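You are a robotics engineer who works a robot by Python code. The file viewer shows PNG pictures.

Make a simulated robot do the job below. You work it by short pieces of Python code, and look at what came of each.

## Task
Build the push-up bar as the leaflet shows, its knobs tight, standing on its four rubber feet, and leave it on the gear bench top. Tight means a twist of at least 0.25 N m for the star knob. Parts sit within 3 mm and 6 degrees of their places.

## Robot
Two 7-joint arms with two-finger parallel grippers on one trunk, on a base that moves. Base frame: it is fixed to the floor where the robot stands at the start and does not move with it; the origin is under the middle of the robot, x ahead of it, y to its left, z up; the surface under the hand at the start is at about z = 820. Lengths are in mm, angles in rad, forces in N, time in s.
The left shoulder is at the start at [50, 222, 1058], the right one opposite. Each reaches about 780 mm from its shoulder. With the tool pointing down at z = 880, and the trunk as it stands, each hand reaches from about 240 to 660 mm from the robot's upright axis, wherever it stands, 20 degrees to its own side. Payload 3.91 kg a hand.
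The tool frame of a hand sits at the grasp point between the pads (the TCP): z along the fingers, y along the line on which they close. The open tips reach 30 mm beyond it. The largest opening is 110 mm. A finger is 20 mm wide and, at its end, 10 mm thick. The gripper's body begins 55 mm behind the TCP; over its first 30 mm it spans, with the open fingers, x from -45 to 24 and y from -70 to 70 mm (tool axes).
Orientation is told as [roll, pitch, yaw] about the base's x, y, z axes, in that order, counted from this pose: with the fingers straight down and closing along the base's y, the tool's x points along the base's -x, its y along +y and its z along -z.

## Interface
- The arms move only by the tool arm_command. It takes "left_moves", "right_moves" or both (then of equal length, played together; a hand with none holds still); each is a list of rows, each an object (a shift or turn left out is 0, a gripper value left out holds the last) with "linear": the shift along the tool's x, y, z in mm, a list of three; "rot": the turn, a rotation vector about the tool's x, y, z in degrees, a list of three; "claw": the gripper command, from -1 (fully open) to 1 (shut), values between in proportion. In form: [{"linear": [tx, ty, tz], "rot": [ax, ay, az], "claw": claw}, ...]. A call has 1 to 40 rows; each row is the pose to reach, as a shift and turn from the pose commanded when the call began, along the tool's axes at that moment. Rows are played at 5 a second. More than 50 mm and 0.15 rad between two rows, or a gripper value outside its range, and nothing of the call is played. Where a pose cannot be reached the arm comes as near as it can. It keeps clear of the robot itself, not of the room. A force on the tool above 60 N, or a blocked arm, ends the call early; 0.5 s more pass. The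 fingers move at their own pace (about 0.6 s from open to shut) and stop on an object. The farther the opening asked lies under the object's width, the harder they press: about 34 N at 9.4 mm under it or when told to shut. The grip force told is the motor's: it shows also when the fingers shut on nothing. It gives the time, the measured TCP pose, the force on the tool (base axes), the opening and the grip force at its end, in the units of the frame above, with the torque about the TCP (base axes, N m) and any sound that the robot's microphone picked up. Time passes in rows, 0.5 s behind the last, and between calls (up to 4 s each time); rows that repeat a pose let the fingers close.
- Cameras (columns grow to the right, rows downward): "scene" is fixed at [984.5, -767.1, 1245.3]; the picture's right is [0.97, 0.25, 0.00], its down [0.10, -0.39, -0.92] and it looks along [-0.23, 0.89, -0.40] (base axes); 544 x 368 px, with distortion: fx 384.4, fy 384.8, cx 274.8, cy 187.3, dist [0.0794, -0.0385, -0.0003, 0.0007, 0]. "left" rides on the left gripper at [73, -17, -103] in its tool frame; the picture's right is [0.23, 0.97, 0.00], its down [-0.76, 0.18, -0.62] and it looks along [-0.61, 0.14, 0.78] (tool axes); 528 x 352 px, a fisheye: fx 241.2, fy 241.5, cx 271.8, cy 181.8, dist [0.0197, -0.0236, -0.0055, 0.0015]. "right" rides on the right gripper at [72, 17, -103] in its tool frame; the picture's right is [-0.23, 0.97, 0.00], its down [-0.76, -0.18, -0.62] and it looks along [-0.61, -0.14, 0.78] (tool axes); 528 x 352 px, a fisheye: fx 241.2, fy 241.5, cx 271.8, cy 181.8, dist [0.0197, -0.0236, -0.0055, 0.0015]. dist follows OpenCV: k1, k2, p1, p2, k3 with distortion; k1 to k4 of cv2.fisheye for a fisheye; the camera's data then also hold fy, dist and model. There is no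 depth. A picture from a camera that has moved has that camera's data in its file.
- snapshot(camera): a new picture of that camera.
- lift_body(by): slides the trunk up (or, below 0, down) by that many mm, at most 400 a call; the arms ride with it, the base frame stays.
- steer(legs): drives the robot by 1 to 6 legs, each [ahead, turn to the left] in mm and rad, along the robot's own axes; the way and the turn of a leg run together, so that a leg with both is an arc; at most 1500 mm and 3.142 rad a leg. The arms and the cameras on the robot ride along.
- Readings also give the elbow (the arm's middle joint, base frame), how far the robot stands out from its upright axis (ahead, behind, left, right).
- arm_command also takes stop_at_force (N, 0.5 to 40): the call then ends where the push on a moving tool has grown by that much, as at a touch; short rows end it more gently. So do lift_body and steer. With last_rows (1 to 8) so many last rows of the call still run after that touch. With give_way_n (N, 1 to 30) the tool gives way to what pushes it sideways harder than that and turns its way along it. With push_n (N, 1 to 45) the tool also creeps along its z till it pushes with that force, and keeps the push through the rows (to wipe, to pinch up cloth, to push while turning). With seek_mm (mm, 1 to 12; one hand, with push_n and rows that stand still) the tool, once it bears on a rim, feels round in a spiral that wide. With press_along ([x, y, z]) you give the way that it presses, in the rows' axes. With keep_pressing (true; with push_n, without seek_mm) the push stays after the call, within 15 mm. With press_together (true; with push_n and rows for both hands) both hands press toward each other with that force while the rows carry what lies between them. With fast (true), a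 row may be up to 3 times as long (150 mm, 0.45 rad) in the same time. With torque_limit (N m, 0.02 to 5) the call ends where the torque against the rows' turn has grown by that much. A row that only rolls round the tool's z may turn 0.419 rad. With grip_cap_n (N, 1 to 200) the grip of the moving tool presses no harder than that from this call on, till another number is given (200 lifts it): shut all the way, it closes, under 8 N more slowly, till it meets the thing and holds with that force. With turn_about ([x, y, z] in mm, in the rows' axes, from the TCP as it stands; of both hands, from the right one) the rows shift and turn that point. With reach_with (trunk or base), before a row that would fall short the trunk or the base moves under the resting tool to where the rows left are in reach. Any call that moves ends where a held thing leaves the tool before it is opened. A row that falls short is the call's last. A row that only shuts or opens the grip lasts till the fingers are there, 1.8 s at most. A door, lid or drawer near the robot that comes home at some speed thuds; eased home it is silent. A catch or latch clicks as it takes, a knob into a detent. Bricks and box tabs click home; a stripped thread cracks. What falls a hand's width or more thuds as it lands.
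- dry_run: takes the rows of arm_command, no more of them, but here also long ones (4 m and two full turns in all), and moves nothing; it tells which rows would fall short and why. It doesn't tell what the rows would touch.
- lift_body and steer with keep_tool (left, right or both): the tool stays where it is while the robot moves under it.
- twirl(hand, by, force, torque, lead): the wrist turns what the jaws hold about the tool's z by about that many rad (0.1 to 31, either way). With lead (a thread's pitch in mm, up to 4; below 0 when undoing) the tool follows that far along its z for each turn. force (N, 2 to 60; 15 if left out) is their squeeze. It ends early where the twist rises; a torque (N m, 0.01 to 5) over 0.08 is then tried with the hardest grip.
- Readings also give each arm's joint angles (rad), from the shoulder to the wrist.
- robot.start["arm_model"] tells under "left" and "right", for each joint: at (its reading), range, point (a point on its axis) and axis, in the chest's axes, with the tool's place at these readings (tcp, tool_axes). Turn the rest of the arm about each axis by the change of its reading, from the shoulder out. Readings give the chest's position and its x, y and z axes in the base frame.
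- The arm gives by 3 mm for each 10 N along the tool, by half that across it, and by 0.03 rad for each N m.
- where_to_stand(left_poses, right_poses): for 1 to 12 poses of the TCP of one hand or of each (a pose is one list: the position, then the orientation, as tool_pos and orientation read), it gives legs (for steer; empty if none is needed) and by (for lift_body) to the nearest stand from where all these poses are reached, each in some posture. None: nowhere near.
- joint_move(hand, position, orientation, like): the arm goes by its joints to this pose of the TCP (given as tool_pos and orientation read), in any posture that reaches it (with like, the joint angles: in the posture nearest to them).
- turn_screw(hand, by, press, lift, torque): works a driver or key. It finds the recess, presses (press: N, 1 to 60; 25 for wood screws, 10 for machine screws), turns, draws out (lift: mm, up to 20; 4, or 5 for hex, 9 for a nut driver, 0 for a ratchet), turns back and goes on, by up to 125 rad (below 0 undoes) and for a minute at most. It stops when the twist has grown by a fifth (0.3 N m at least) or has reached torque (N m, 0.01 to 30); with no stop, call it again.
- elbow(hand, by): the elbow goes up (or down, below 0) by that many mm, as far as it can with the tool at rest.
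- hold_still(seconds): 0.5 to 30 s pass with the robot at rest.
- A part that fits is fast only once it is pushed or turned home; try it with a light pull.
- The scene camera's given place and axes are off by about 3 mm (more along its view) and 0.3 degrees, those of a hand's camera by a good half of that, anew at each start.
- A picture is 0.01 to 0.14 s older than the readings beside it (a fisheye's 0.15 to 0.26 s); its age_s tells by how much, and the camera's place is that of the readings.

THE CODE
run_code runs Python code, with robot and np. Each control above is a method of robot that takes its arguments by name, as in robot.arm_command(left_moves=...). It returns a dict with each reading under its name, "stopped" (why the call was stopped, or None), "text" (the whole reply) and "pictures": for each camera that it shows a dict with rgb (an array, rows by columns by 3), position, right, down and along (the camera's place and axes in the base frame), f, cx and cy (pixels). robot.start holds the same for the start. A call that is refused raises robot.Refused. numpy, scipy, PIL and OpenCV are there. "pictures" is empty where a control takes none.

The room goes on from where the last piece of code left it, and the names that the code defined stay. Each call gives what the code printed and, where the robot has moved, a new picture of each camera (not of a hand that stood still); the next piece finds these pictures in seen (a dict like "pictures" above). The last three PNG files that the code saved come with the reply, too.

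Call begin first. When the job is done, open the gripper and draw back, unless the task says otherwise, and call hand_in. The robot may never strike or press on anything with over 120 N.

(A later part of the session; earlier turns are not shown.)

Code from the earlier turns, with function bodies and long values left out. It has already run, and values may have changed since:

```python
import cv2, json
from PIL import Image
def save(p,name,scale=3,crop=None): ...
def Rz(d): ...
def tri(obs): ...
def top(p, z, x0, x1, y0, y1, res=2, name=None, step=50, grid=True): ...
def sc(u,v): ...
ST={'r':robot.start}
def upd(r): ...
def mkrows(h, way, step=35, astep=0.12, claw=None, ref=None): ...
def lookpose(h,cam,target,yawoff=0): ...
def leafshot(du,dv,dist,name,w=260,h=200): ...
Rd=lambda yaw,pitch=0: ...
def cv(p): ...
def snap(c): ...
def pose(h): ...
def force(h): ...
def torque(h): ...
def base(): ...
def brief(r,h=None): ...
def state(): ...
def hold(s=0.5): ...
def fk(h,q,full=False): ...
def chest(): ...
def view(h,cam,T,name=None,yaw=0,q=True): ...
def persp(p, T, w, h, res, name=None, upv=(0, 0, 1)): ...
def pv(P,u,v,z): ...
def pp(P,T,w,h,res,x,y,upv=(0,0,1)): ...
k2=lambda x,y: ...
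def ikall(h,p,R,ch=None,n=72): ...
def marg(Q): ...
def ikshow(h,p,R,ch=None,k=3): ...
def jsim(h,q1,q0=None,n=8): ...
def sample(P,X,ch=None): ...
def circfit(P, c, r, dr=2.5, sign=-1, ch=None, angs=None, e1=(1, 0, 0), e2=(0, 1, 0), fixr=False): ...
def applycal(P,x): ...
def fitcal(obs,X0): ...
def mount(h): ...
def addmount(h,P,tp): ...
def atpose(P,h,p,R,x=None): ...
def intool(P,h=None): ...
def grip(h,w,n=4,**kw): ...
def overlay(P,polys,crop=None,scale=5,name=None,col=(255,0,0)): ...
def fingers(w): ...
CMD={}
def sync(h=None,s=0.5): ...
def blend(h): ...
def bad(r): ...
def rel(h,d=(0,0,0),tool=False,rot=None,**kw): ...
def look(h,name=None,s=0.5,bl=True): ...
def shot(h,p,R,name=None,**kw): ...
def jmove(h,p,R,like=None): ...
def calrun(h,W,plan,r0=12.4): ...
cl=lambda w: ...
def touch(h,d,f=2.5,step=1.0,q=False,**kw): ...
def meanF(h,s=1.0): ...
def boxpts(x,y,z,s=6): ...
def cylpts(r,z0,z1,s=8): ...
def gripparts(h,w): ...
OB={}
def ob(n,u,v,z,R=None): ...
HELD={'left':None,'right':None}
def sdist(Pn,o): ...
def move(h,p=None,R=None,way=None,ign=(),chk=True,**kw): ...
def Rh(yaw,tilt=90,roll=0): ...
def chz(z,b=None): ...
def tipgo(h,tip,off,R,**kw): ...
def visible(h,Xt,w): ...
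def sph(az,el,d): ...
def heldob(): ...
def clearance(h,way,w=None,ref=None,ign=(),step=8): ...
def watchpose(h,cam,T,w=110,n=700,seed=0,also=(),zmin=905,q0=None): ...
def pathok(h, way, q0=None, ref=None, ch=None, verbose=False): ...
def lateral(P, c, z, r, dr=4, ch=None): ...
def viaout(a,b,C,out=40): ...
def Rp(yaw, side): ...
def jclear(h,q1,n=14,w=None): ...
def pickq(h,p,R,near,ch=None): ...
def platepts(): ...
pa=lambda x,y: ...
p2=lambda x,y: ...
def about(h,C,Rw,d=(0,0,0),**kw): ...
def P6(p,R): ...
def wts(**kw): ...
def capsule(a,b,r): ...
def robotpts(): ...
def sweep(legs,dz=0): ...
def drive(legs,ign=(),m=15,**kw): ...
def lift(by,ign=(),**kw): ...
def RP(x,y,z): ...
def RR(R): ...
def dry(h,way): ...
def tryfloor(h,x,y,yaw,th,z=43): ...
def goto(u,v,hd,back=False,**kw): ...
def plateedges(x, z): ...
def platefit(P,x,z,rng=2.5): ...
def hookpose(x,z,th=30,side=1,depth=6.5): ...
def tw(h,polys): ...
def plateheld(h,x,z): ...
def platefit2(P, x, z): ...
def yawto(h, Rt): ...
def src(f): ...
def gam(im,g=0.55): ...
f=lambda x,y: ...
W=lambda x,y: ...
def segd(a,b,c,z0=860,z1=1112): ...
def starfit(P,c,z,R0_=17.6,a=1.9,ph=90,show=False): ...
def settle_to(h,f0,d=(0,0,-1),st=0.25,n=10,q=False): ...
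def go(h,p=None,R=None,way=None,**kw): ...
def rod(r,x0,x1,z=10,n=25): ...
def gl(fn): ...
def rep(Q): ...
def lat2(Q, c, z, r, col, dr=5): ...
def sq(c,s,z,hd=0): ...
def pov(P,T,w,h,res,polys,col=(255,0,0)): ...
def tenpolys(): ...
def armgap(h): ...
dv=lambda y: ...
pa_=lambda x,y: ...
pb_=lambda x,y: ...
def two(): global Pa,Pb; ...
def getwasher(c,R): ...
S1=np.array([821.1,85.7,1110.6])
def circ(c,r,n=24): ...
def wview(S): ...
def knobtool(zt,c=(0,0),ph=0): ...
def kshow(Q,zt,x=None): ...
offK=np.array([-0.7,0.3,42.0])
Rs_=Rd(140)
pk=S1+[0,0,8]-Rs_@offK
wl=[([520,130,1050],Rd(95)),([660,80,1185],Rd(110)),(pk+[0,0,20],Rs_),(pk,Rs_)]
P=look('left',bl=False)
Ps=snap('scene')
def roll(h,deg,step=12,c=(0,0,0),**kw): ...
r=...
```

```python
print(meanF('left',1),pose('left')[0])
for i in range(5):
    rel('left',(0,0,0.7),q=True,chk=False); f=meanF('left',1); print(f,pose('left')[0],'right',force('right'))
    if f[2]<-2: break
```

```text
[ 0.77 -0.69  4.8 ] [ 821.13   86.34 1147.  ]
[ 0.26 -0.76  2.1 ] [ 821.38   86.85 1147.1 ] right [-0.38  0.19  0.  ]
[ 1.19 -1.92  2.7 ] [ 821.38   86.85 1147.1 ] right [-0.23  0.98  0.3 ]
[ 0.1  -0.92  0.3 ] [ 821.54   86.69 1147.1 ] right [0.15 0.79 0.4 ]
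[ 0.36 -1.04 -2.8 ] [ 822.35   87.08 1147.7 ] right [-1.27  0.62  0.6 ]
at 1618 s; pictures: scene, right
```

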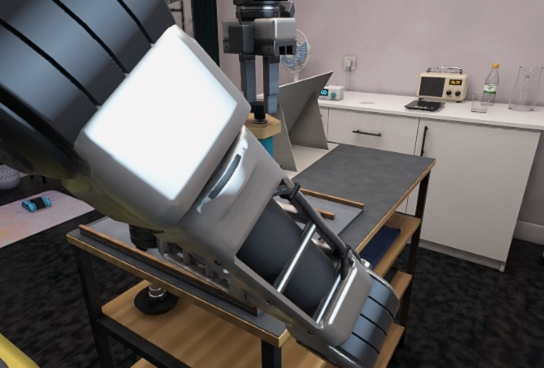

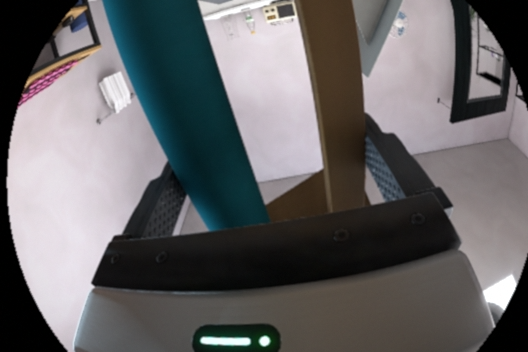

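```python
rel('left',(0,0,-1.2),q=True,chk=False)
def stroke(S,step=8,tl=0.12,show=False,cap=20,deg=240):
    grip('left',48,n=4)
    z=pose('left')[0][2]
    r=upd(robot.arm_command(left_moves=[{'rot':[0,0,-20.*(i+1)]} for i in range(int(deg/20))])); sync('left')
    R=CMD['left'][1]; yaw=np.degrees(np.arctan2(-R[1,0],-R[0,0]))
    move('left',[S[0],S[1],z],Rd(yaw),q=True,chk=False)
    P=look('left',bl=False); Q=intool(P,'left'); x,res=starfit(Q,(0,0),18.4,ph=0); print('yaw %.1f'%yaw,'knob in tool',x,res)
    dph=(x[4]+30)%60-30
    if abs(dph)>2 or np.hypot(x[0],x[1])>1.2: move('left',CMD['left'][0]+CMD['left'][1]@np.array([0.7*x[0],0.7*x[1],0]),CMD['left'][1]@Rz(dph),q=True,chk=False)
    grip('left',15,n=7,grip_cap_n=cap)
    r=roll('left',deg,step=step,push_n=3,torque_limit=tl); print('  right',force('right'),torque('right'))
    return r
Sx=np.array([821.6,86.4])
r=stroke(Sx)
```

```text
left p [ 822.4   87.  1147.8] z [ 0. -0. -1.] x [ 0.17  0.98 -0.  ] F [-0.4 -0.   0. ] T [-0.01 -0.01  0.01] w 48.0 g 0.0
  | stops so far: 1
yaw 140.1 knob in tool [ 1.39 -0.75 17.5   1.92 -0.36] 0.14
left p [ 822.    87.4 1148.2] z [-0. -0. -1.] x [ 0.77 -0.64 -0.  ] F [ 1.2  0.6 -0.4] T [ 0.01  0.03 -0.02] w 34.8 g 19.8
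  | stops so far: 1
left p [ 821.3   87.  1148.3] z [ 0.  0. -1.] x [0.17 0.99 0.  ] F [ 1.7 -0.   3.1] T [ 0.09 -0.18  0.09] w 34.8 g 19.4
  | stops so far: 1
q [1.639, 0.038, -1.299, 1.307, 1.567, -1.85, -2.03]
  right [-0.95 -0.01 -0.3 ] [-0.02  0.   -0.06]
at 1637 s; pictures: scene
```

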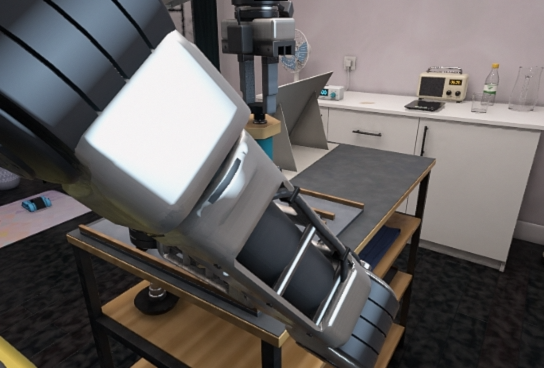

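```python
def sc10(): 
    im=np.mean([snap('scene')['rgb'].astype(float) for i in range(2)],0).astype(np.uint8)
    return cv2.resize(gam(im[95:140,238:283],0.8),None,fx=8,fy=8,interpolation=cv2.INTER_CUBIC)
ims=[sc10()]
for i in range(2):
    r=stroke(Sx); ims.append(sc10())
    if r.get('stopped'): break
Image.fromarray(np.hstack(ims)).save('a.png')
```

```text
left p [ 822.8   84.8 1146.9] z [ 0.  0. -1.] x [0.17 0.99 0.  ] F [ 0.2 -0.3 -0.5] T [ 0.01  0.   -0.02] w 47.8 g 0.0
  | stops so far: 1
yaw 140.5 knob in tool [ 0.76  1.32 17.76  1.94 -0.19] 0.15
left p [ 821.8   85.8 1146.3] z [ 0.  0. -1.] x [ 0.77 -0.64 -0.  ] F [ 0.4 -0.9  0.6] T [0.02 0.01 0.  ] w 34.9 g 20.1
  | stops so far: 1
left p [ 820.    86.4 1146.7] z [ 0. -0. -1.] x [ 0.17  0.99 -0.  ] F [ 0.1 -1.6  4. ] T [-0.07  0.2   0.07] w 34.9 g 19.8
  | stops so far: 1
q [1.658, 0.045, -1.333, 1.307, 1.595, -1.824, -2.03]
  right [-0.64  0.31  0.3 ] [ 0.   -0.04  0.  ]
left p [ 823.3   86.7 1144.8] z [ 0. -0. -1.] x [ 0.17  0.99 -0.  ] F [-0.2 -0.3  0.6] T [-0.02  0.02  0.01] w 48.1 g 0.0
  | stops so far: 1
yaw 140.3 knob in tool [ 0.29  0.69 17.76  1.94 -0.65] 0.15
left p [ 820.9   87.1 1145.3] z [ 0.01 -0.   -1.  ] x [ 0.77 -0.63  0.01] F [-0.1  0.2  0.3] T [-0.03  0.01  0.01] w 35.0 g 20.0
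  | stops so far: 1
left p [ 820.3   85.9 1144.5] z [ 0.  0. -1.] x [0.16 0.99 0.  ] F [ 0.3 -1.5  2.2] T [0.01 0.03 0.01] w 35.0 g 19.9
  | stops so far: 1
q [1.648, 0.042, -1.318, 1.309, 1.58, -1.834, -2.026]
  right [-0.89  0.12 -0.8 ] [-0.01 -0.01  0.01]
at 1671 s; pictures: scene, left, a.png
```

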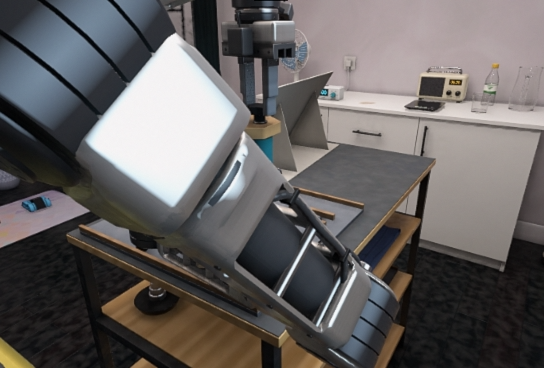

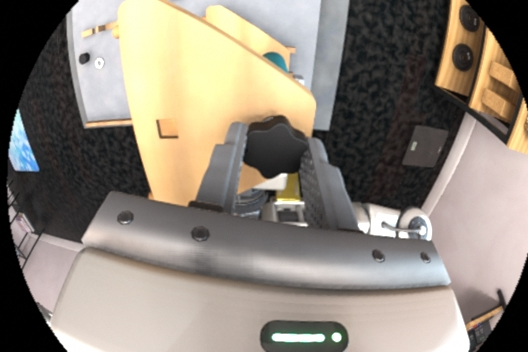

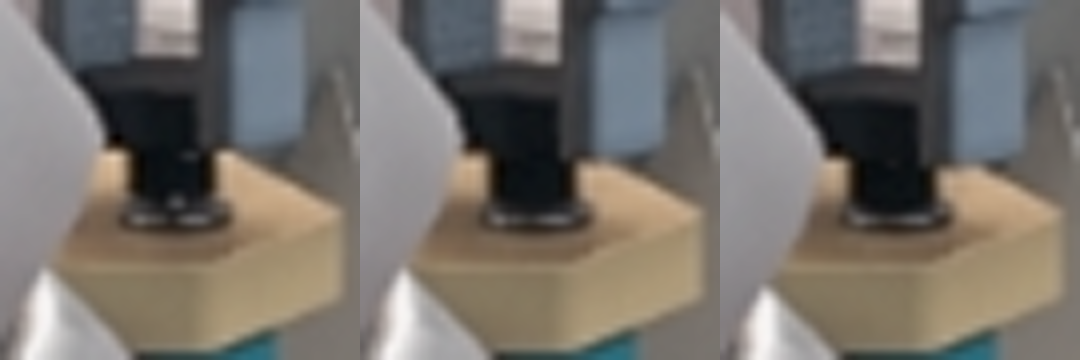

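```python
Sx=np.array([821.2,86.3]); ims=[]
for i in range(3):
    r=stroke(Sx,step=6,tl=0.12); ims.append(sc10())
    if r.get('stopped'): break
Image.fromarray(np.hstack(ims)).save('a.png')
```

```text
left p [ 821.6   86.4 1143.5] z [ 0.  0. -1.] x [0.17 0.99 0.  ] F [ 0.3  0.1 -0.6] T [-0.01 -0.01  0.02] w 47.9 g 0.1
  | stops so far: 1
yaw 140.7 knob in tool [ 0.73 -0.18 17.99  1.95 -0.27] 0.16
left p [ 820.1   87.7 1142.1] z [ 0. -0. -1.] x [ 0.77 -0.63  0.  ] F [ 0.4  1.6 -0.5] T [0.01 0.01 0.  ] w 34.8 g 19.3
  | stops so far: 1
left p [ 820.6   86.5 1141.6] z [ 0. -0. -1.] x [ 0.17  0.99 -0.  ] F [ 1.7 -1.8  2.5] T [0.01 0.01 0.01] w 34.8 g 19.8
  | stops so far: 1
q [1.637, 0.042, -1.306, 1.306, 1.571, -1.841, -2.033]
  right [-1.82  2.23  0.6 ] [-0.19 -0.07  0.04]
left p [ 820.6   86.9 1141.7] z [ 0. -0. -1.] x [ 0.17  0.99 -0.  ] F [-0.6  0.8 -0.1] T [-0.02  0.02  0.  ] w 47.7 g 0.1
  | stops so far: 1
yaw 140.7 knob in tool [-0.7  -0.39 18.07  2.   -0.56] 0.16
left p [ 820.7   86.9 1141. ] z [-0.01  0.   -1.  ] x [ 0.77 -0.63 -0.01] F [0.7 0.7 0.5] T [-0.01  0.04  0.02] w 35.1 g 17.6
  | stops so far: 1
left p [ 821.8   86.2 1140.7] z [ 0.01  0.   -1.  ] x [-0.08  1.    0.  ] F [ 1.9 -0.5  0.6] T [ 0.01  0.01 -0.07] w 34.7 g 17.4
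STOPPED: stopped in row 39 (left hand): the torque grew by the amount asked; the commanded pose is now the measured one
  | stops so far: 1
  | stopped in row 39 (left hand): the torque grew by the amount asked; the commanded pose is now the measured one
q [1.635, 0.042, -1.306, 1.312, 1.566, -1.843, -1.78]
  right [-0.18 -0.7  -0.4 ] [-0.01 -0.03  0.05]
at 1712 s; pictures: scene, right, left, a.png
```

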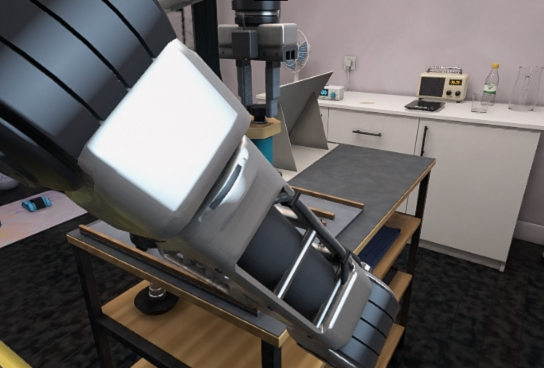

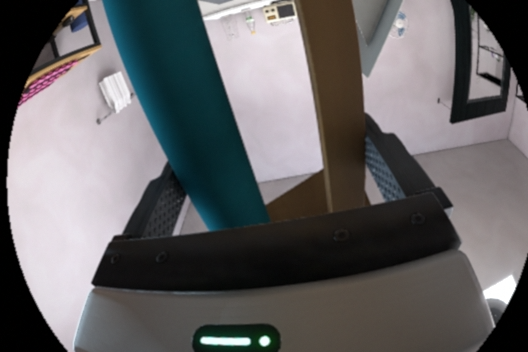

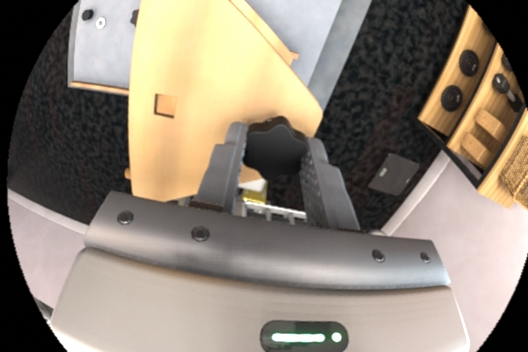

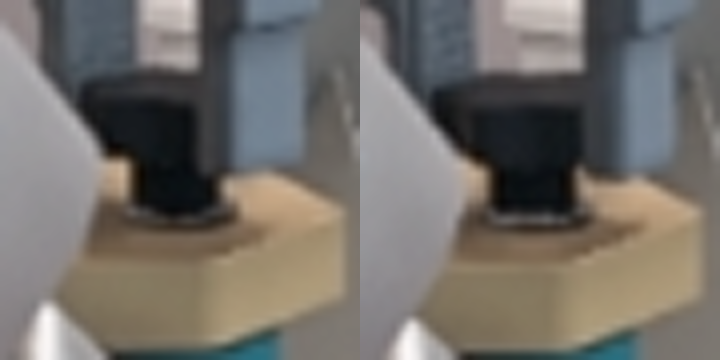

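```python
grip('left',15,n=6,grip_cap_n=200)
def creep(h,o,target,st=2,n=20):
    for i in range(n):
        p,R=CMD[h]; move(h,p,R@Rz(st),q=True,chk=False,astep=0.02); hold(0.8); t=-torque(h)@R[:,2]; Rm=pose(h)[1]
        print('  yaw %.1f'%np.degrees(np.arctan2(-Rm[1,0],-Rm[0,0])),'twist %.3f'%t,'other %.3f'%(torque(o)@R[:,2]),'F',force(h).round(1),'w',ST['r'][h+'_grip_width'],ST['r'][o+'_grip_width'],[l for l in ST['r']['text'].split('\n') if 'sound' in l or 'heard' in l])
        if t>=target: return True
    return False
creep('left','right',0.36,st=2,n=12)
```

```text
left p [ 821.9   86.2 1140.7] z [ 0.  0. -1.] x [-0.08  1.    0.  ] F [ 0.4  0.1 -0.1] T [ 0.05  0.02 -0.01] w 34.7 g 33.0
  | stops so far: 1
  yaw -87.2 twist 0.070 other 0.040 F [-1.5 -1.4 -0.3] w 34.7 105.5 []
  yaw -89.1 twist 0.050 other 0.040 F [-0.4 -1.3 -0.3] w 34.7 105.5 []
  yaw -91.2 twist 0.020 other 0.070 F [ 0.1  0.  -0.3] w 34.7 105.5 []
  yaw -93.1 twist 0.050 other 0.100 F [ 0.4 -0.9 -0.6] w 34.7 105.5 []
  yaw -95.1 twist 0.080 other 0.030 F [ 0.3 -0.1 -0.3] w 34.7 105.5 []
  yaw -97.0 twist 0.070 other 0.050 F [-0.5 -1.  -1. ] w 34.7 105.5 []
  yaw -98.9 twist 0.060 other 0.020 F [0.2 1.1 0.3] w 34.7 105.5 []
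  yaw -101.0 twist 0.070 other 0.070 F [ 0.3 -0.1 -0.1] w 34.7 105.5 []
  yaw -103.0 twist 0.070 other 0.060 F [-0.7 -1.8 -0.3] w 34.7 105.5 []
  yaw -105.0 twist 0.060 other 0.080 F [-1.9 -0.9 -0.6] w 34.7 105.5 []
  yaw -106.9 twist 0.060 other 0.060 F [-1.  -0.4  0.2] w 34.7 105.5 []
  yaw -109.2 twist 0.100 other 0.060 F [-0.7 -0.1  0.9] w 34.7 105.5 []
at 1735 s; pictures: scene, right, left
```

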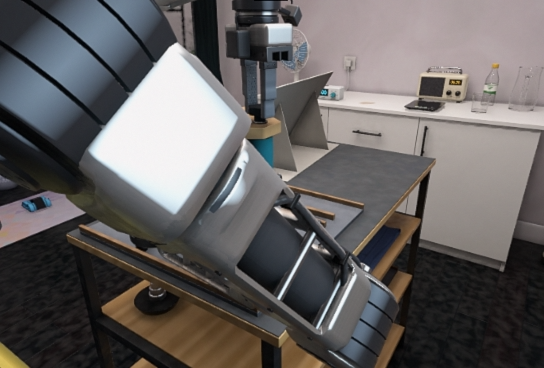

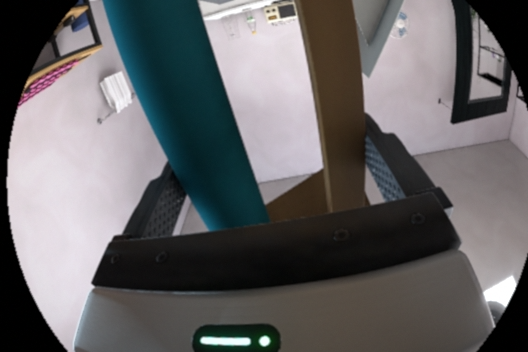

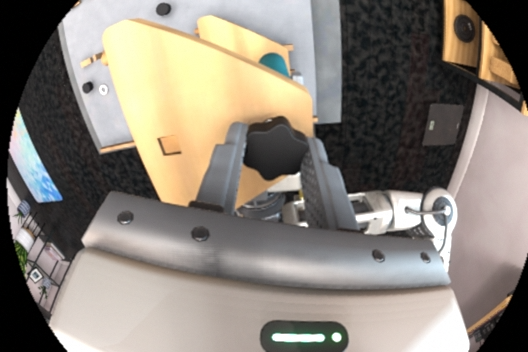

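```python
def stroke(S,step=6,tl=0.2,cap=200,deg=240,zt=15):
    grip('left',48,n=4)
    z=pose('left')[0][2]
    r=upd(robot.arm_command(left_moves=[{'rot':[0,0,-20.*(i+1)]} for i in range(int(deg/20))])); sync('left')
    R=CMD['left'][1]; yaw=np.degrees(np.arctan2(-R[1,0],-R[0,0]))
    move('left',[S[0],S[1],z],Rd(yaw),q=True,chk=False)
    P=look('left',bl=False); Q=intool(P,'left'); x,res=starfit(Q,(0,0),zt,ph=0); zk=(zt+102)*17.46/x[2]-102
    print('yaw %.1f'%yaw,'knob in tool',x,res,'top at tool z %.1f -> %.1f'%(zk,pose('left')[0][2]-zk))
    dph=(x[4]+30)%60-30
    if abs(dph)>2: move('left',CMD['left'][0],CMD['left'][1]@Rz(dph),q=True,chk=False)
    grip('left',15,n=7,grip_cap_n=cap)
    r=roll('left',deg,step=step,push_n=2,torque_limit=tl); print('  right',force('right'),torque('right'))
    return r
r=stroke(Sx); Image.fromarray(sc10()).save('a.png')
```

```text
left p [ 820.8   86.6 1140. ] z [ 0. -0. -1.] x [0.33 0.94 0.  ] F [-0.3 -0.3  0.4] T [-0.03 -0.02  0.01] w 47.7 g 0.0
  | stops so far: 1
yaw 130.7 knob in tool [-1.38  0.03 17.7   1.95 -0.46] 0.15 top at tool z 13.4 -> 1125.1
left p [ 822.1   85.6 1138.6] z [-0. -0. -1.] x [ 0.65 -0.76 -0.  ] F [-0.3 -0.1  0.3] T [-0.01 -0.03  0.02] w 34.6 g 34.2
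  | stops so far: 1
left p [ 821.5   85.1 1139.2] z [-0.  0. -1.] x [ 0.02 -1.   -0.  ] F [-0.   0.1  0.8] T [ 0.01  0.01 -0.09] w 34.6 g 34.1
STOPPED: stopped in row 8 (left hand): the torque grew by the amount asked; the commanded pose is now the measured one
  | stops so far: 1
  | stopped in row 8 (left hand): the torque grew by the amount asked; the commanded pose is now the measured one
q [1.787, 0.065, -1.524, 1.318, 1.763, -1.682, 1.293]
  right [ 0.57  0.2  -1.1 ] [-0.01 -0.01  0.12]
at 1749 s; pictures: scene, right, left, a.png
```

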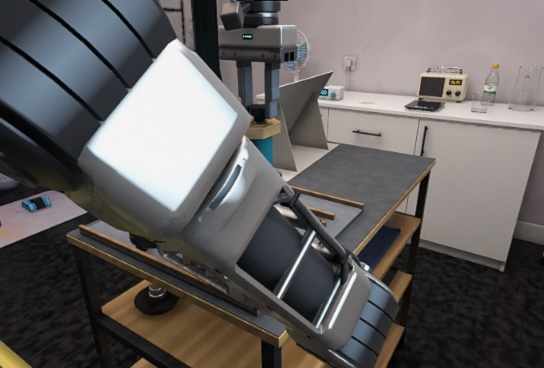

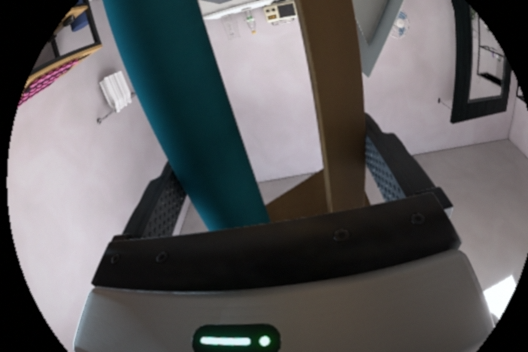

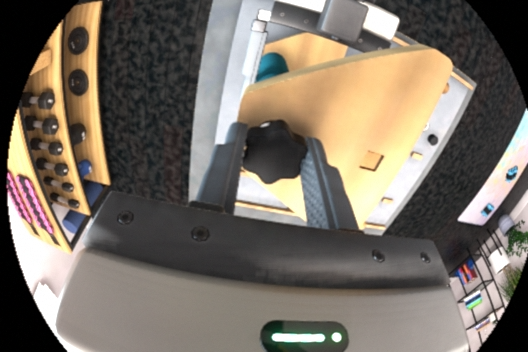

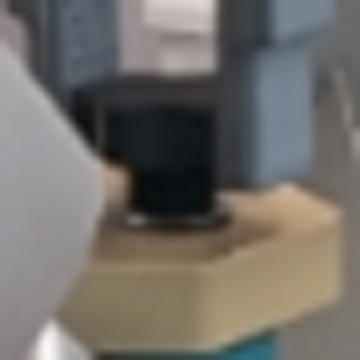

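```python
creep('left','right',0.38,st=2,n=14)
```

```text
yaw 89.7 twist 0.090 other 0.080 F [ 0.5 -0.2  0.9] w 34.6 105.5 []
  yaw 87.9 twist 0.100 other 0.100 F [-1.2  0.7  0. ] w 34.6 105.5 []
  yaw 86.0 twist 0.090 other 0.120 F [-0.5 -0.2  0.4] w 34.6 105.5 []
  yaw 83.9 twist 0.130 other 0.100 F [-0.1 -0.4  0.1] w 34.6 105.5 []
  yaw 82.0 twist 0.090 other 0.100 F [0.2 0.2 0.5] w 34.6 105.5 []
  yaw 79.8 twist 0.080 other 0.100 F [ 0.9 -0.5  0.3] w 34.6 105.5 []
  yaw 78.0 twist 0.120 other 0.100 F [-0.6 -0.3 -0.4] w 34.6 105.5 []
  yaw 75.8 twist 0.090 other 0.090 F [-0.9 -0.3 -0.2] w 34.6 105.5 []
  yaw 73.9 twist 0.140 other 0.110 F [-0.2  0.8 -0.3] w 34.6 105.5 []
  yaw 71.5 twist 0.110 other 0.120 F [-0.6  0.2  1.3] w 34.6 105.5 []
  yaw 69.9 twist 0.140 other 0.100 F [ 0.1 -0.7  0. ] w 34.6 105.5 []
  yaw 68.0 twist 0.120 other 0.150 F [-0.3 -0.5 -0.3] w 34.6 105.5 []
  yaw 65.8 twist 0.120 other 0.110 F [-0.2  0.2  0.1] w 34.6 105.5 []
  yaw 64.0 twist 0.120 other 0.140 F [-1.8  1.2 -0.2] w 34.6 105.5 []
at 1773 s; pictures: scene, left
```

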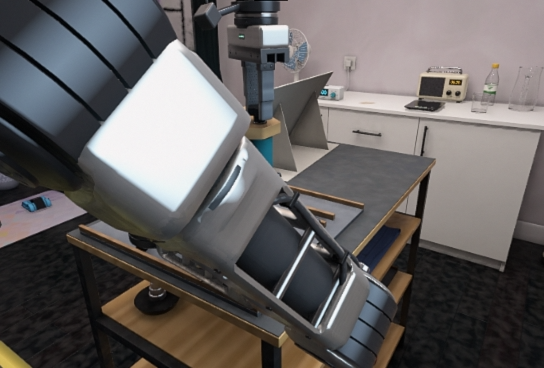

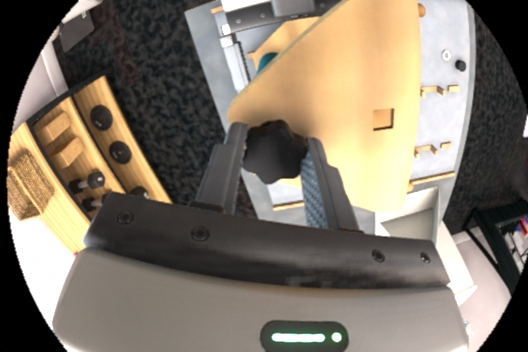

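```python
r=roll('left',100,step=2.5,torque_limit=0.25); print('right',torque('right'))
creep('left','right',0.5,st=2,n=4)
```

```text
left p [ 821.2   85.1 1138.8] z [ 0.  0. -1.] x [-0.88 -0.47 -0.  ] F [-0.9  0.   0. ] T [ 0.04 -0.04 -0.13] w 34.6 g 34.2
STOPPED: stopped in row 16 (left hand): the torque grew by the amount asked; the commanded pose is now the measured one
  | stops so far: 1
  | stopped in row 16 (left hand): the torque grew by the amount asked; the commanded pose is now the measured one
q [1.745, 0.063, -1.463, 1.316, 1.71, -1.726, 0.194]
right [-0.01 -0.01  0.2 ]
  yaw 26.8 twist 0.150 other 0.120 F [0.7 1.3 0.5] w 34.6 105.5 []
  yaw 24.6 twist 0.120 other 0.140 F [-0.3 -0.7 -0.3] w 34.6 105.5 []
  yaw 22.6 twist 0.130 other 0.190 F [-0.1 -0.   1.9] w 34.6 105.5 []
  yaw 20.8 twist 0.160 other 0.170 F [-1.1 -0.1  2.4] w 34.6 105.5 []
at 1786 s; pictures: scene, right, left
```

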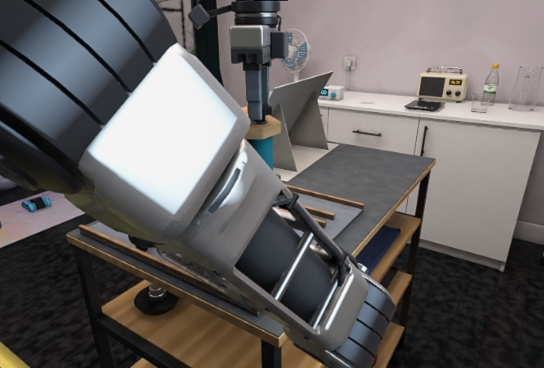

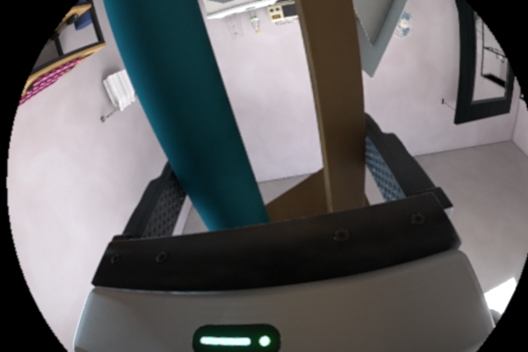

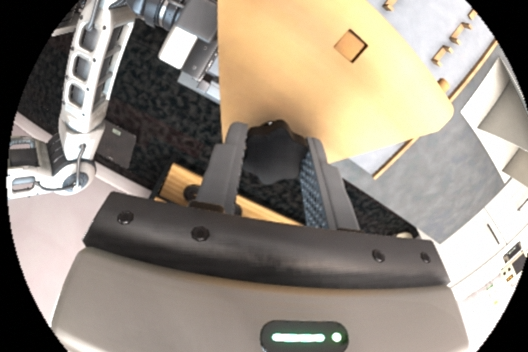

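```python
print(meanF('left',0.8),torque('left'))
r=roll('left',100,step=2.5,torque_limit=0.4); print('right',torque('right'))
creep('left','right',0.5,st=1.5,n=4)
```

```text
[-0.95 -0.01  2.5 ] [-0.   -0.02  0.09]
left p [ 821.1   85.2 1138.8] z [ 0.01  0.   -1.  ] x [-0.99 -0.1  -0.01] F [ 0.3 -0.1  0.7] T [ 0.02 -0.    0.04] w 34.6 g 34.0
STOPPED: stopped in row 8 (left hand): the torque grew by the amount asked; the commanded pose is now the measured one
  | stops so far: 1
  | stopped in row 8 (left hand): the torque grew by the amount asked; the commanded pose is now the measured one
q [1.724, 0.063, -1.433, 1.316, 1.684, -1.745, -0.195]
right [0.03 0.   0.01]
  yaw 4.7 twist 0.230 other 0.190 F [ 0.  -1.3 -0.4] w 34.6 105.5 []
  yaw 3.4 twist 0.360 other 0.300 F [ 0.6  0.1 -0.4] w 34.6 105.5 []
  yaw 2.3 twist 0.450 other 0.440 F [ 0.9 -1.6  2. ] w 34.6 105.6 []
  yaw 0.7 twist 0.520 other 0.580 F [ 0.6 -1.6  1.1] w 34.6 105.6 []
at 1798 s; pictures: scene, right, left
```

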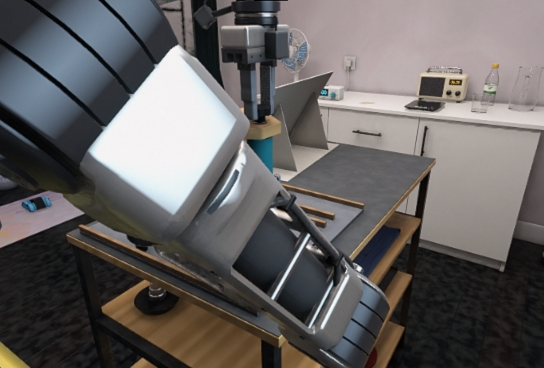

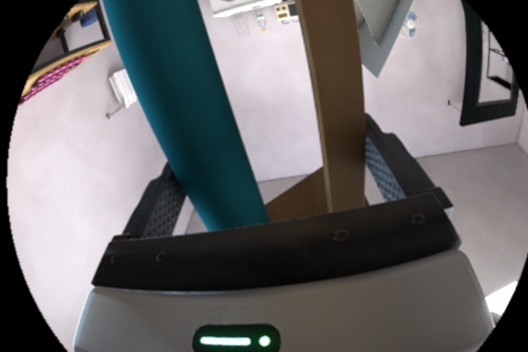

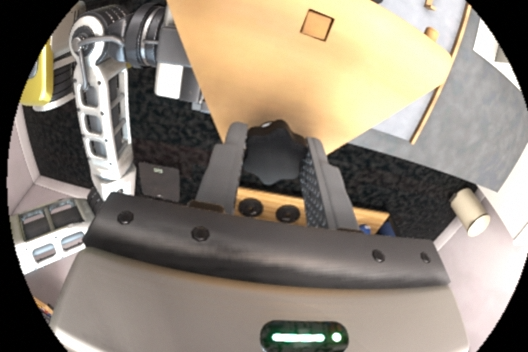

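```python
p,R=CMD['left']; move('left',p,R@Rz(-5),q=True,chk=False,astep=0.03); print(meanF('left',0.6),torque('left'))
grip('left',60,n=5)
rel('left',(0,0,45),step=10,q=True,chk=False)
ob('stud',(801,842),(66,106),(1099,1126))
wl=[([680,80,1180],Rd(10)),([560,90,1080],Rh(5,35)),([590,110,945],Rh(0,50))]
go('left',way=wl,q=True,claw=-1,step=25)
P0=look('left'); persp(P0,[770,86,865],230,110,4.5,name='a.png'); print(meanF('right',1.5),torque('right'),pose('right'))
```

```text
[-1.86 -0.11  0.7 ] [ 0.   -0.04 -0.12]
left p [ 821.1   84.6 1138.8] z [ 0.01  0.01 -1.  ] x [-1.   -0.08 -0.01] F [ 1.  -0.2  0.2] T [-0.    0.01  0.02] w 59.7 g 0.0
  | stops so far: 1
[-0.19 -0.07 -0.4 ] [ 0.01 -0.02  0.07] (array([ 788.96,   74.1 , 1000.3 ]), array([[ 0.  , -1.  ,  0.03],
       [-0.01,  0.03,  1.  ],
       [-1.  , -0.  , -0.01]]))
at 1813 s; pictures: scene, right, left, a.png
```

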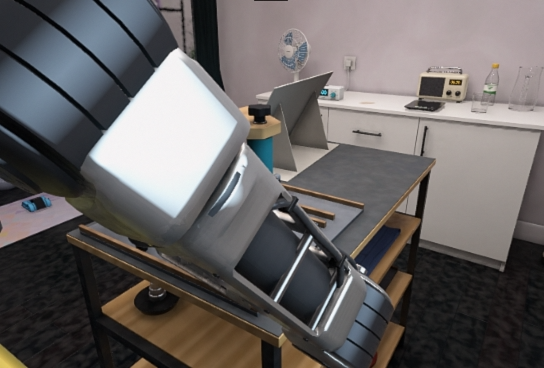

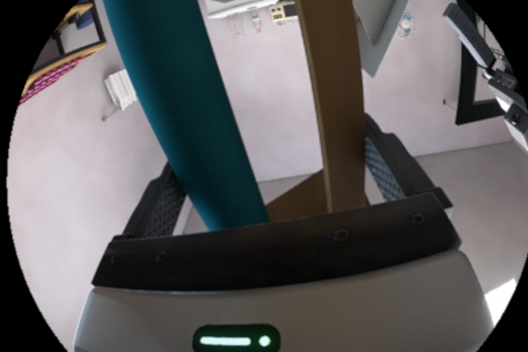

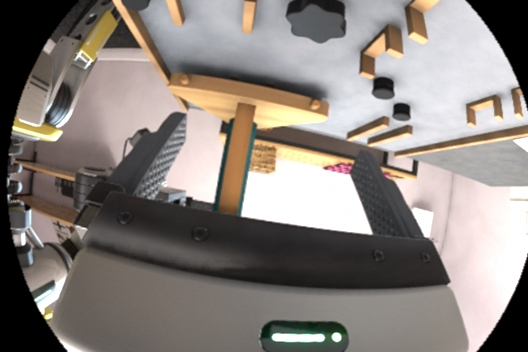

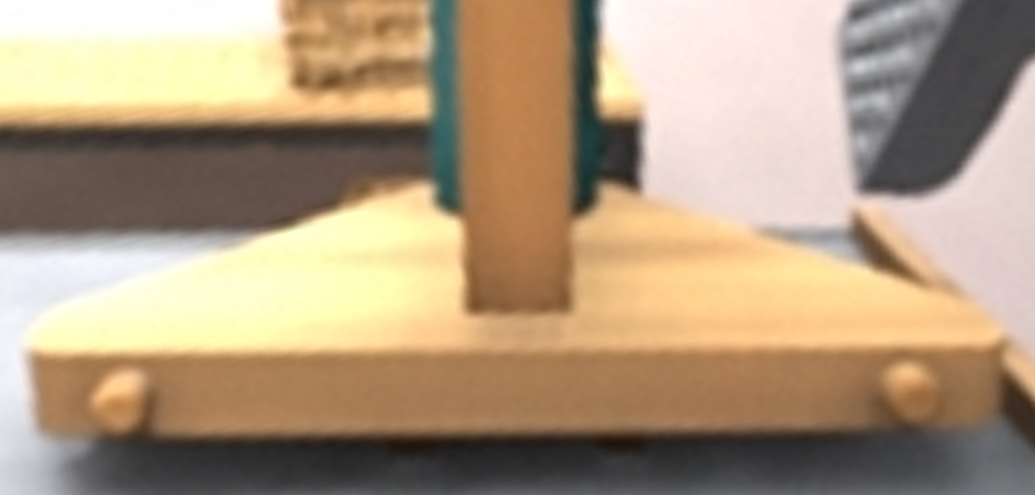

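```python
sync('right'); print(CMD['right'][0])
rel('right',(0,0,6),step=0.6,q=True,chk=False); print(meanF('right',2),torque('right'),pose('right')[0])
P1_=look('left'); hold(6); P2_=look('left'); print(meanF('right',2),pose('right')[0])
Image.fromarray(np.vstack([persp(Q,[770,86,865],230,70,4.5) for Q in (P0,P1_,P2_)])).save('a.png')
```

```text
[ 788.96   74.1  1000.3 ]
[-0.41 -0.04 -6.1 ] [-0.1  -0.08  0.02] [ 787.36   73.23 1005.5 ]
[-0.51  0.88 -5.7 ] [ 787.32   73.32 1005.5 ]
at 1829 s; pictures: scene, right, a.png
```

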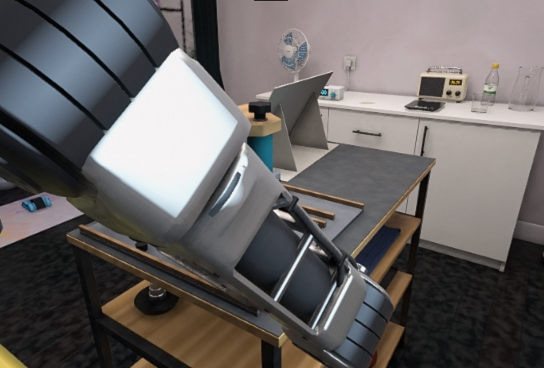

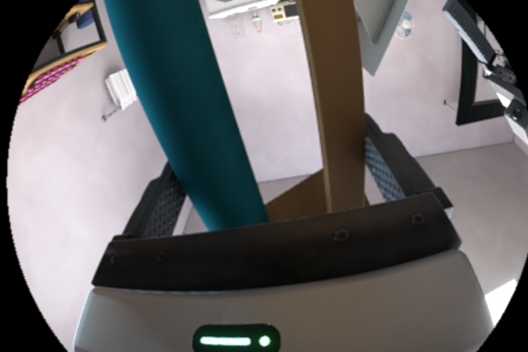

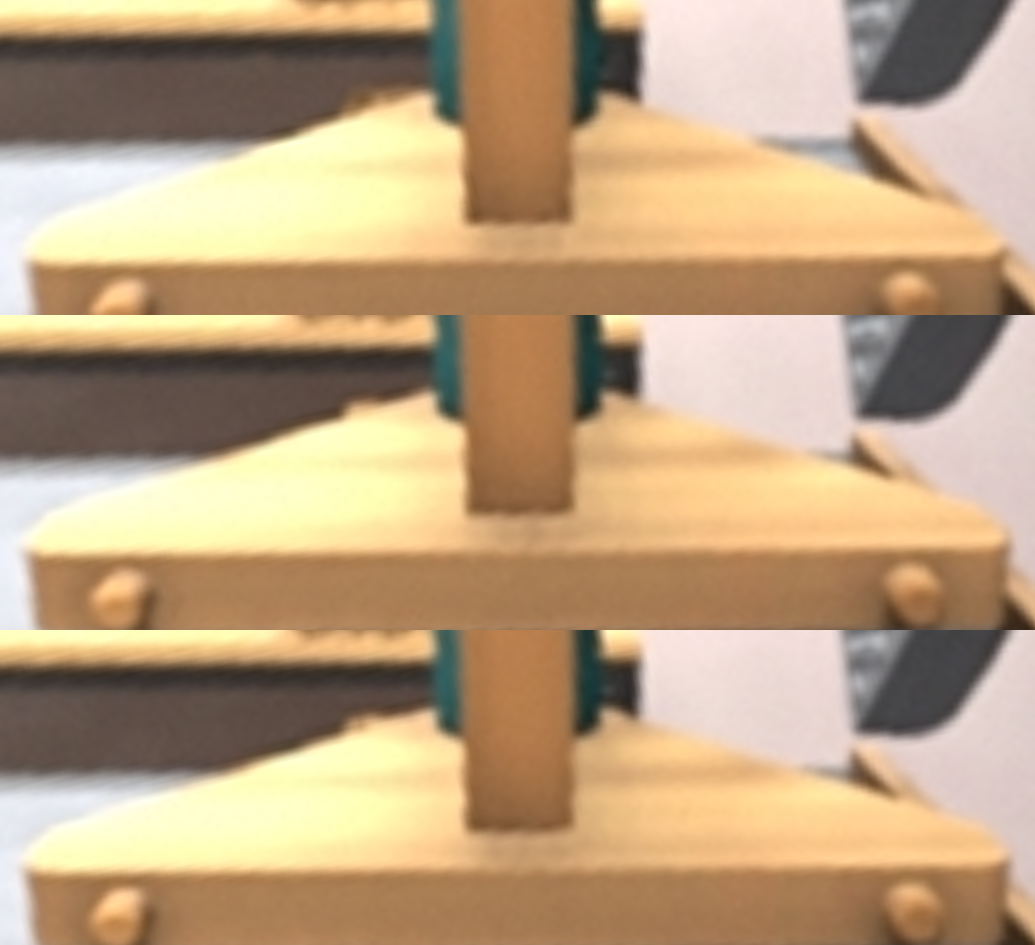

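```python
p,R=CMD['right']; dz=5.2
def cylw(c,r,z0,z1,n=8): return np.array([[c[0]+r*np.cos(t),c[1]+r*np.sin(t),z] for z in np.linspace(z0,z1,n) for t in np.linspace(0,2*np.pi,12,endpoint=False)])
Hc=np.array([821.8,86.0]); Mc=np.array([745.6,86.0])
ASM=np.vstack([plateheld('right',[745.6,86,0],861.3+dz),plateheld('right',[745.6,86,0],1099.3+dz),
   (np.vstack([cylw(Hc,21.3,861+dz,1081+dz,16),cylw(Mc,15,861+dz,1081+dz,16),cylw(Hc,19.6,1101+dz,1125.2+dz,3),cylw(Hc,4,832+dz,843+dz,2)])-p)@R])
HELD['right']=ASM
offKnob=R.T@(np.array([821.4,86,1125.1+dz])-p); offStud=R.T@(np.array([822.0,86,831.8+dz])-p); print(offKnob,offStud)
for k in ('plateR','plateT','barV','braceV','stud'): OB.pop(k,None)
go('left',way=[([520,110,1000],Rh(0,35)),([485,106,960],Rd(30))],q=True,claw=cl(34))
pf=np.array([780,78,1048.]); Rf=Rh(90)
wf=[(pf,Rf)]+[(pf,Rf@Rz(-a_)) for a_ in (45,90,135,180)]
pathok('right',wf,verbose=True); print(clearance('right',wf[1:],ref=wf[0]))
print(dry('right',wf[:4]))
```

```text
[-124.04  -32.23   12.09] [169.26 -32.63  13.5 ]
   [ 780.   78. 1048.] [ 0.66  0.29 -1.4   2.02 -0.85 -1.55  1.34] [1064. -130.  998.]
   [ 780.   78. 1048.] [ 0.66  0.29 -1.4   2.02 -0.85 -1.55  0.56] [1064. -130.  998.]
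   [ 780.   78. 1048.] [ 0.66  0.29 -1.4   2.02 -0.85 -1.55 -0.23] [1064. -130.  998.]
   [ 780.   78. 1048.] [ 0.66  0.29 -1.4   2.02 -0.85 -1.55 -1.01] [1064. -130.  998.]
   [ 780.   78. 1048.] [ 0.66  0.29 -1.4   2.02 -0.85 -1.55 -1.8 ] [1064. -130.  998.]
path ok: margin 0.44, lowest elbow 997, end q [ 0.66  0.29 -1.4   2.02 -0.85 -1.55 -1.8 ]
{}
('every row is in reach', 13)
at 1834 s; pictures: scene, left
```

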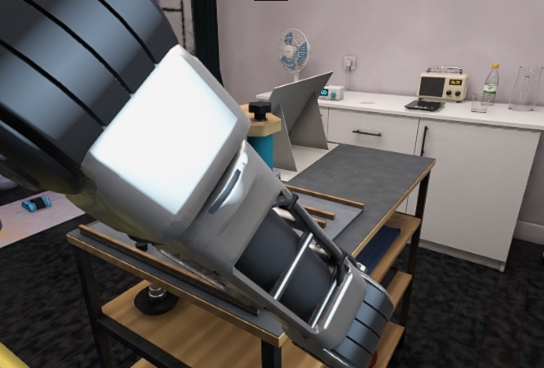

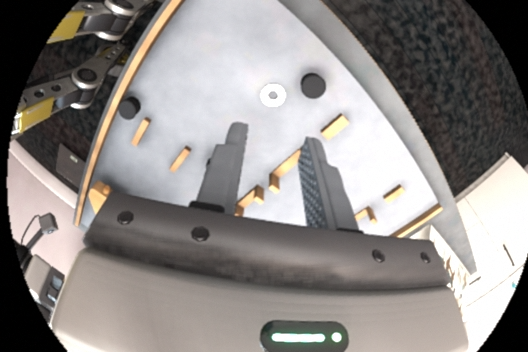

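```python
go('right',way=[(CMD['right'][0]+[0,0,25],None),(pf,Rf)],step=3,astep=0.01,q=True,chk=False); print(force('right'))
go('right',pf,Rf@Rz(-90),astep=0.05); print(meanF('right',1),torque('right'))
```

```text
[ 0.51 -0.25 -6.2 ]
right p [ 780.7   75.9 1047.1] z [ 0.    1.   -0.01] x [ 1. -0. -0.] F [ 0.8  0.4 -6.5] T [-0.1   0.16  0.01] w 105.4 g 34.1
  | stops so far: 1
[-0.44 -0.26 -6.1 ] [-0.1   0.17 -0.04]
at 1848 s; pictures: scene, right
```

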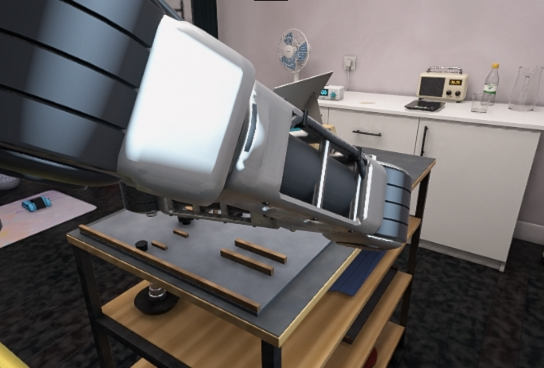

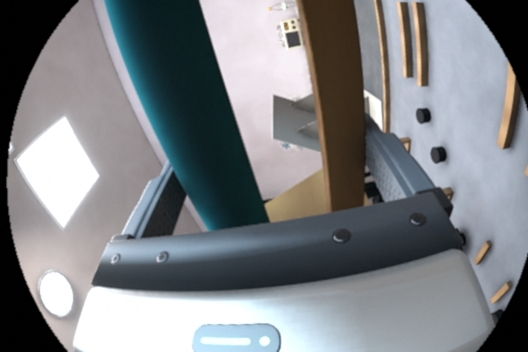

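```python
R2=Rf@Rz(-180)
go('right',way=[(pf,Rf@Rz(-135)),(pf,R2)],astep=0.05,q=True); print(meanF('right',1),torque('right'))
pk=np.array([701,88,829+14])-R2@offKnob; print(pk)
print(dry('right',[(pk,R2),(pk-[0,0,16],R2)]))
go('right',way=[([pk[0],pk[1],1020],R2),(pk,R2)],step=10)
touch('right',(0,0,-20),f=3,step=0.7); state()
```

```text
[-0.19  0.25 -6.5 ] [-0.08  0.04  0.01]
[733.23  75.91 967.04]
('every row is in reach', 3)
  near {'held:rib106': 11.9}
right p [733.4  76.3 966. ] z [ 0.  1. -0.] x [-0.  0.  1.] F [ 0.5 -0.2 -5.9] T [-0.08  0.04 -0.02] w 105.4 g 34.1
  | stops so far: 1
touch: STOP stopped in row 25 (right hand): the force on the tool changed by as much as was asked; the cmd [733.2  75.9 954.2]
right p [733.1  74.7 954.1] z [-0.  1.  0.] x [ 0.01 -0.    1.  ] F [ 0.2  0.5 -0.8] T [ 0.03  0.16 -0.03] w 105.4 g 34.0
  | stops so far: 1
base [ 776.64 -359.75   89.99] out [525.0, 293.0, 520.0, 293.0] trunk [-469.0, 13.0] chest [ 776.23 -359.79 1227.1 ]
left [1.34, 0.97, -1.503, 1.644, 1.433, -1.459, -0.367] elbow [ 319.2  -126.26 1184.6 ]
right [1.037, 0.038, -2.028, 1.644, -0.51, -1.831, -1.187] elbow [ 993.63  -60.82 1069.3 ]
at 1868 s; pictures: scene, right
```

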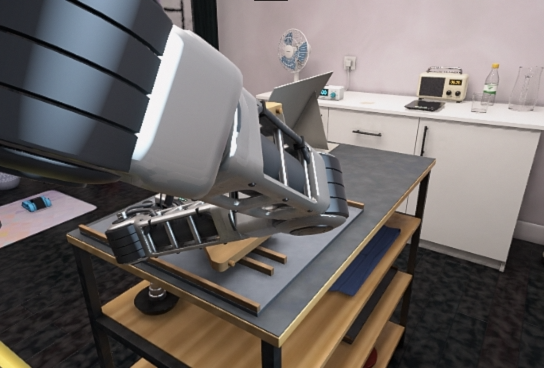

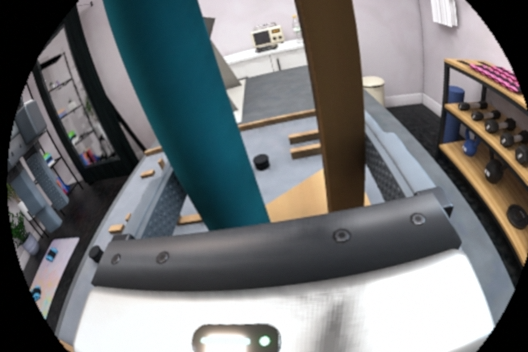

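```python
p,R=CMD['right']; S2=p+R@offStud; print(S2); HELD['right']=None
ob('plateR',(673,817),(-9,186),(852,874)); ob('plateT',(673,817),(-9,186),(1092,1113)); ob('barV',(679,724),(66,111),(872,1094)); ob('braceV',(765,790),(76,100),(872,1094)); ob('stud',(696,707),(84,95),(1110,1124))
go('left',[487,105,905],Rd(30),q=True,step=15); P=look('left'); c=circfit(P,[485.5,105,831],12.3,dr=3.5,sign=-1); print(c)
getwasher(c[0],Rd(30))
```

```text
[ 700.6    89.41 1123.41]
(array([485.61, 106.88, 831.  ]), np.float64(12.256376809877331), np.float64(0.09663888784726726))
washer [485.89 106.54 831.  ] [484.76 106.42 872.7 ] [485.44 106.79 872.14]
touch: STOP stopped in row 21 (left hand): the force on the tool changed by as much as was asked; the  cmd [485.8 106.6 860.3]
left p [485.4 105.2 860.4] z [ 0. -0. -1.] x [-0.86 -0.5  -0.  ] F [-0.4 -0.7  0.4] T [ 0.03 -0.02  0.  ] w 32.4 g 0.1
  | stops so far: 1
   [485.8 106.6 860.3] [-1.1  1.   0. ] [0.   0.   0.01]
   [485.8 106.6 860. ] [ 0.4 -0.3  2.4] [0.05 0.05 0.  ]
in tool (array([ 0.03,  1.08, 27.8 ]), np.float64(12.070136878938152), np.float64(0.09767203770158606))
at 1883 s; pictures: scene, right, left
```

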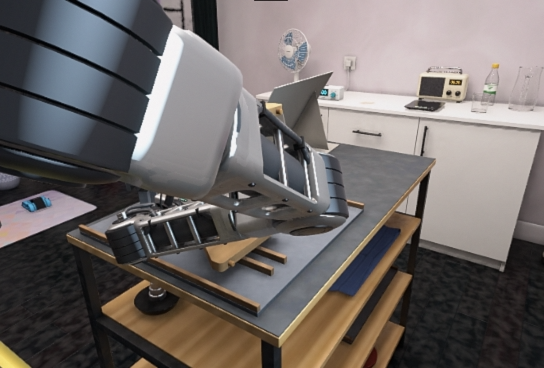

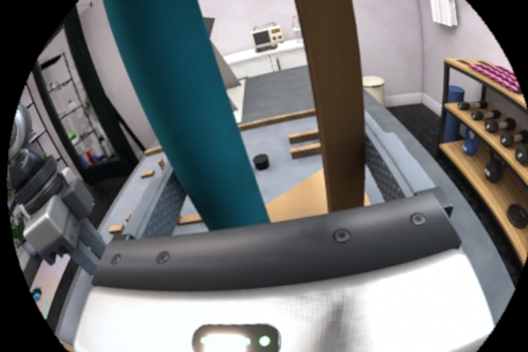

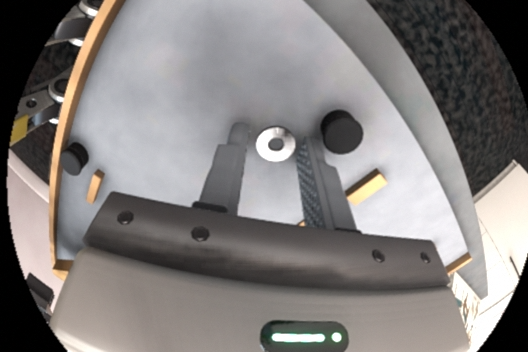

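```python
rel('left',(0,0,-0.6),q=True,chk=False); print(meanF('left',0.8))
grip('left',18,n=8,grip_cap_n=4); grip('left',18,n=3)
rel('left',(0,0,6),step=0.6,chk=False,q=True); rel('left',(0,0,20),step=3,chk=False)
P=look('left'); Q=intool(P,'left'); wo=circfit(Q,[0,0,27.8],12.2,dr=2.5,sign=-1,angs=np.r_[-50:51:6,130:231:6]); print(wo); save(P,'l.png',6,crop=(215,95,335,185))
Ry_=Rd(35); wl=[([500,90,1000],None),([560,90,1185],None),(np.r_[S2[:2],1168]+sph(35,0,32),Ry_)]
pathok('left',wl,verbose=True); print(dry('left',wl),clearance('left',wl))
```

```text
[-0.62 -0.95  2.1 ]
left p [485.4 104.6 859.5] z [ 0.  0. -1.] x [-0.86 -0.51 -0.  ] F [-1.8 -1.3  2.6] T [-0.04 -0.01  0.01] w 23.5 g 4.2
  | stops so far: 1
left p [485.4 104.6 859.5] z [ 0.  0. -1.] x [-0.86 -0.51 -0.  ] F [ 0.  -0.3  2.6] T [-0.05 -0.01  0.01] w 23.5 g 4.4
  | stops so far: 1
left p [484.3 106.2 882.5] z [ 0.  0. -1.] x [-0.86 -0.51 -0.  ] F [-0.1  0.5  0. ] T [-0.02  0.02  0.  ] w 23.5 g 4.0
  | stops so far: 1
(array([ 0.13,  0.13, 27.8 ]), np.float64(12.140750219749798), np.float64(0.09597329699130519))
   [ 500.   90. 1000.] [ 1.47  1.   -1.55  1.76  1.5  -1.51 -0.28] [ 315. -131. 1209.]
   [ 560.   90. 1185.] [ 1.86  0.8  -1.48  1.65  1.81 -1.84 -0.14] [ 356.  -97. 1293.]
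   [ 727.  108. 1168.] [ 1.95  0.32 -1.68  1.42  1.93 -1.64  0.14] [ 480.  -40. 1333.]
path ok: margin 0.16, lowest elbow 1166, end q [ 1.95  0.32 -1.68  1.42  1.93 -1.64  0.14]
('every row is in reach', 9) {}
at 1894 s; pictures: scene, right, left, l.png
```

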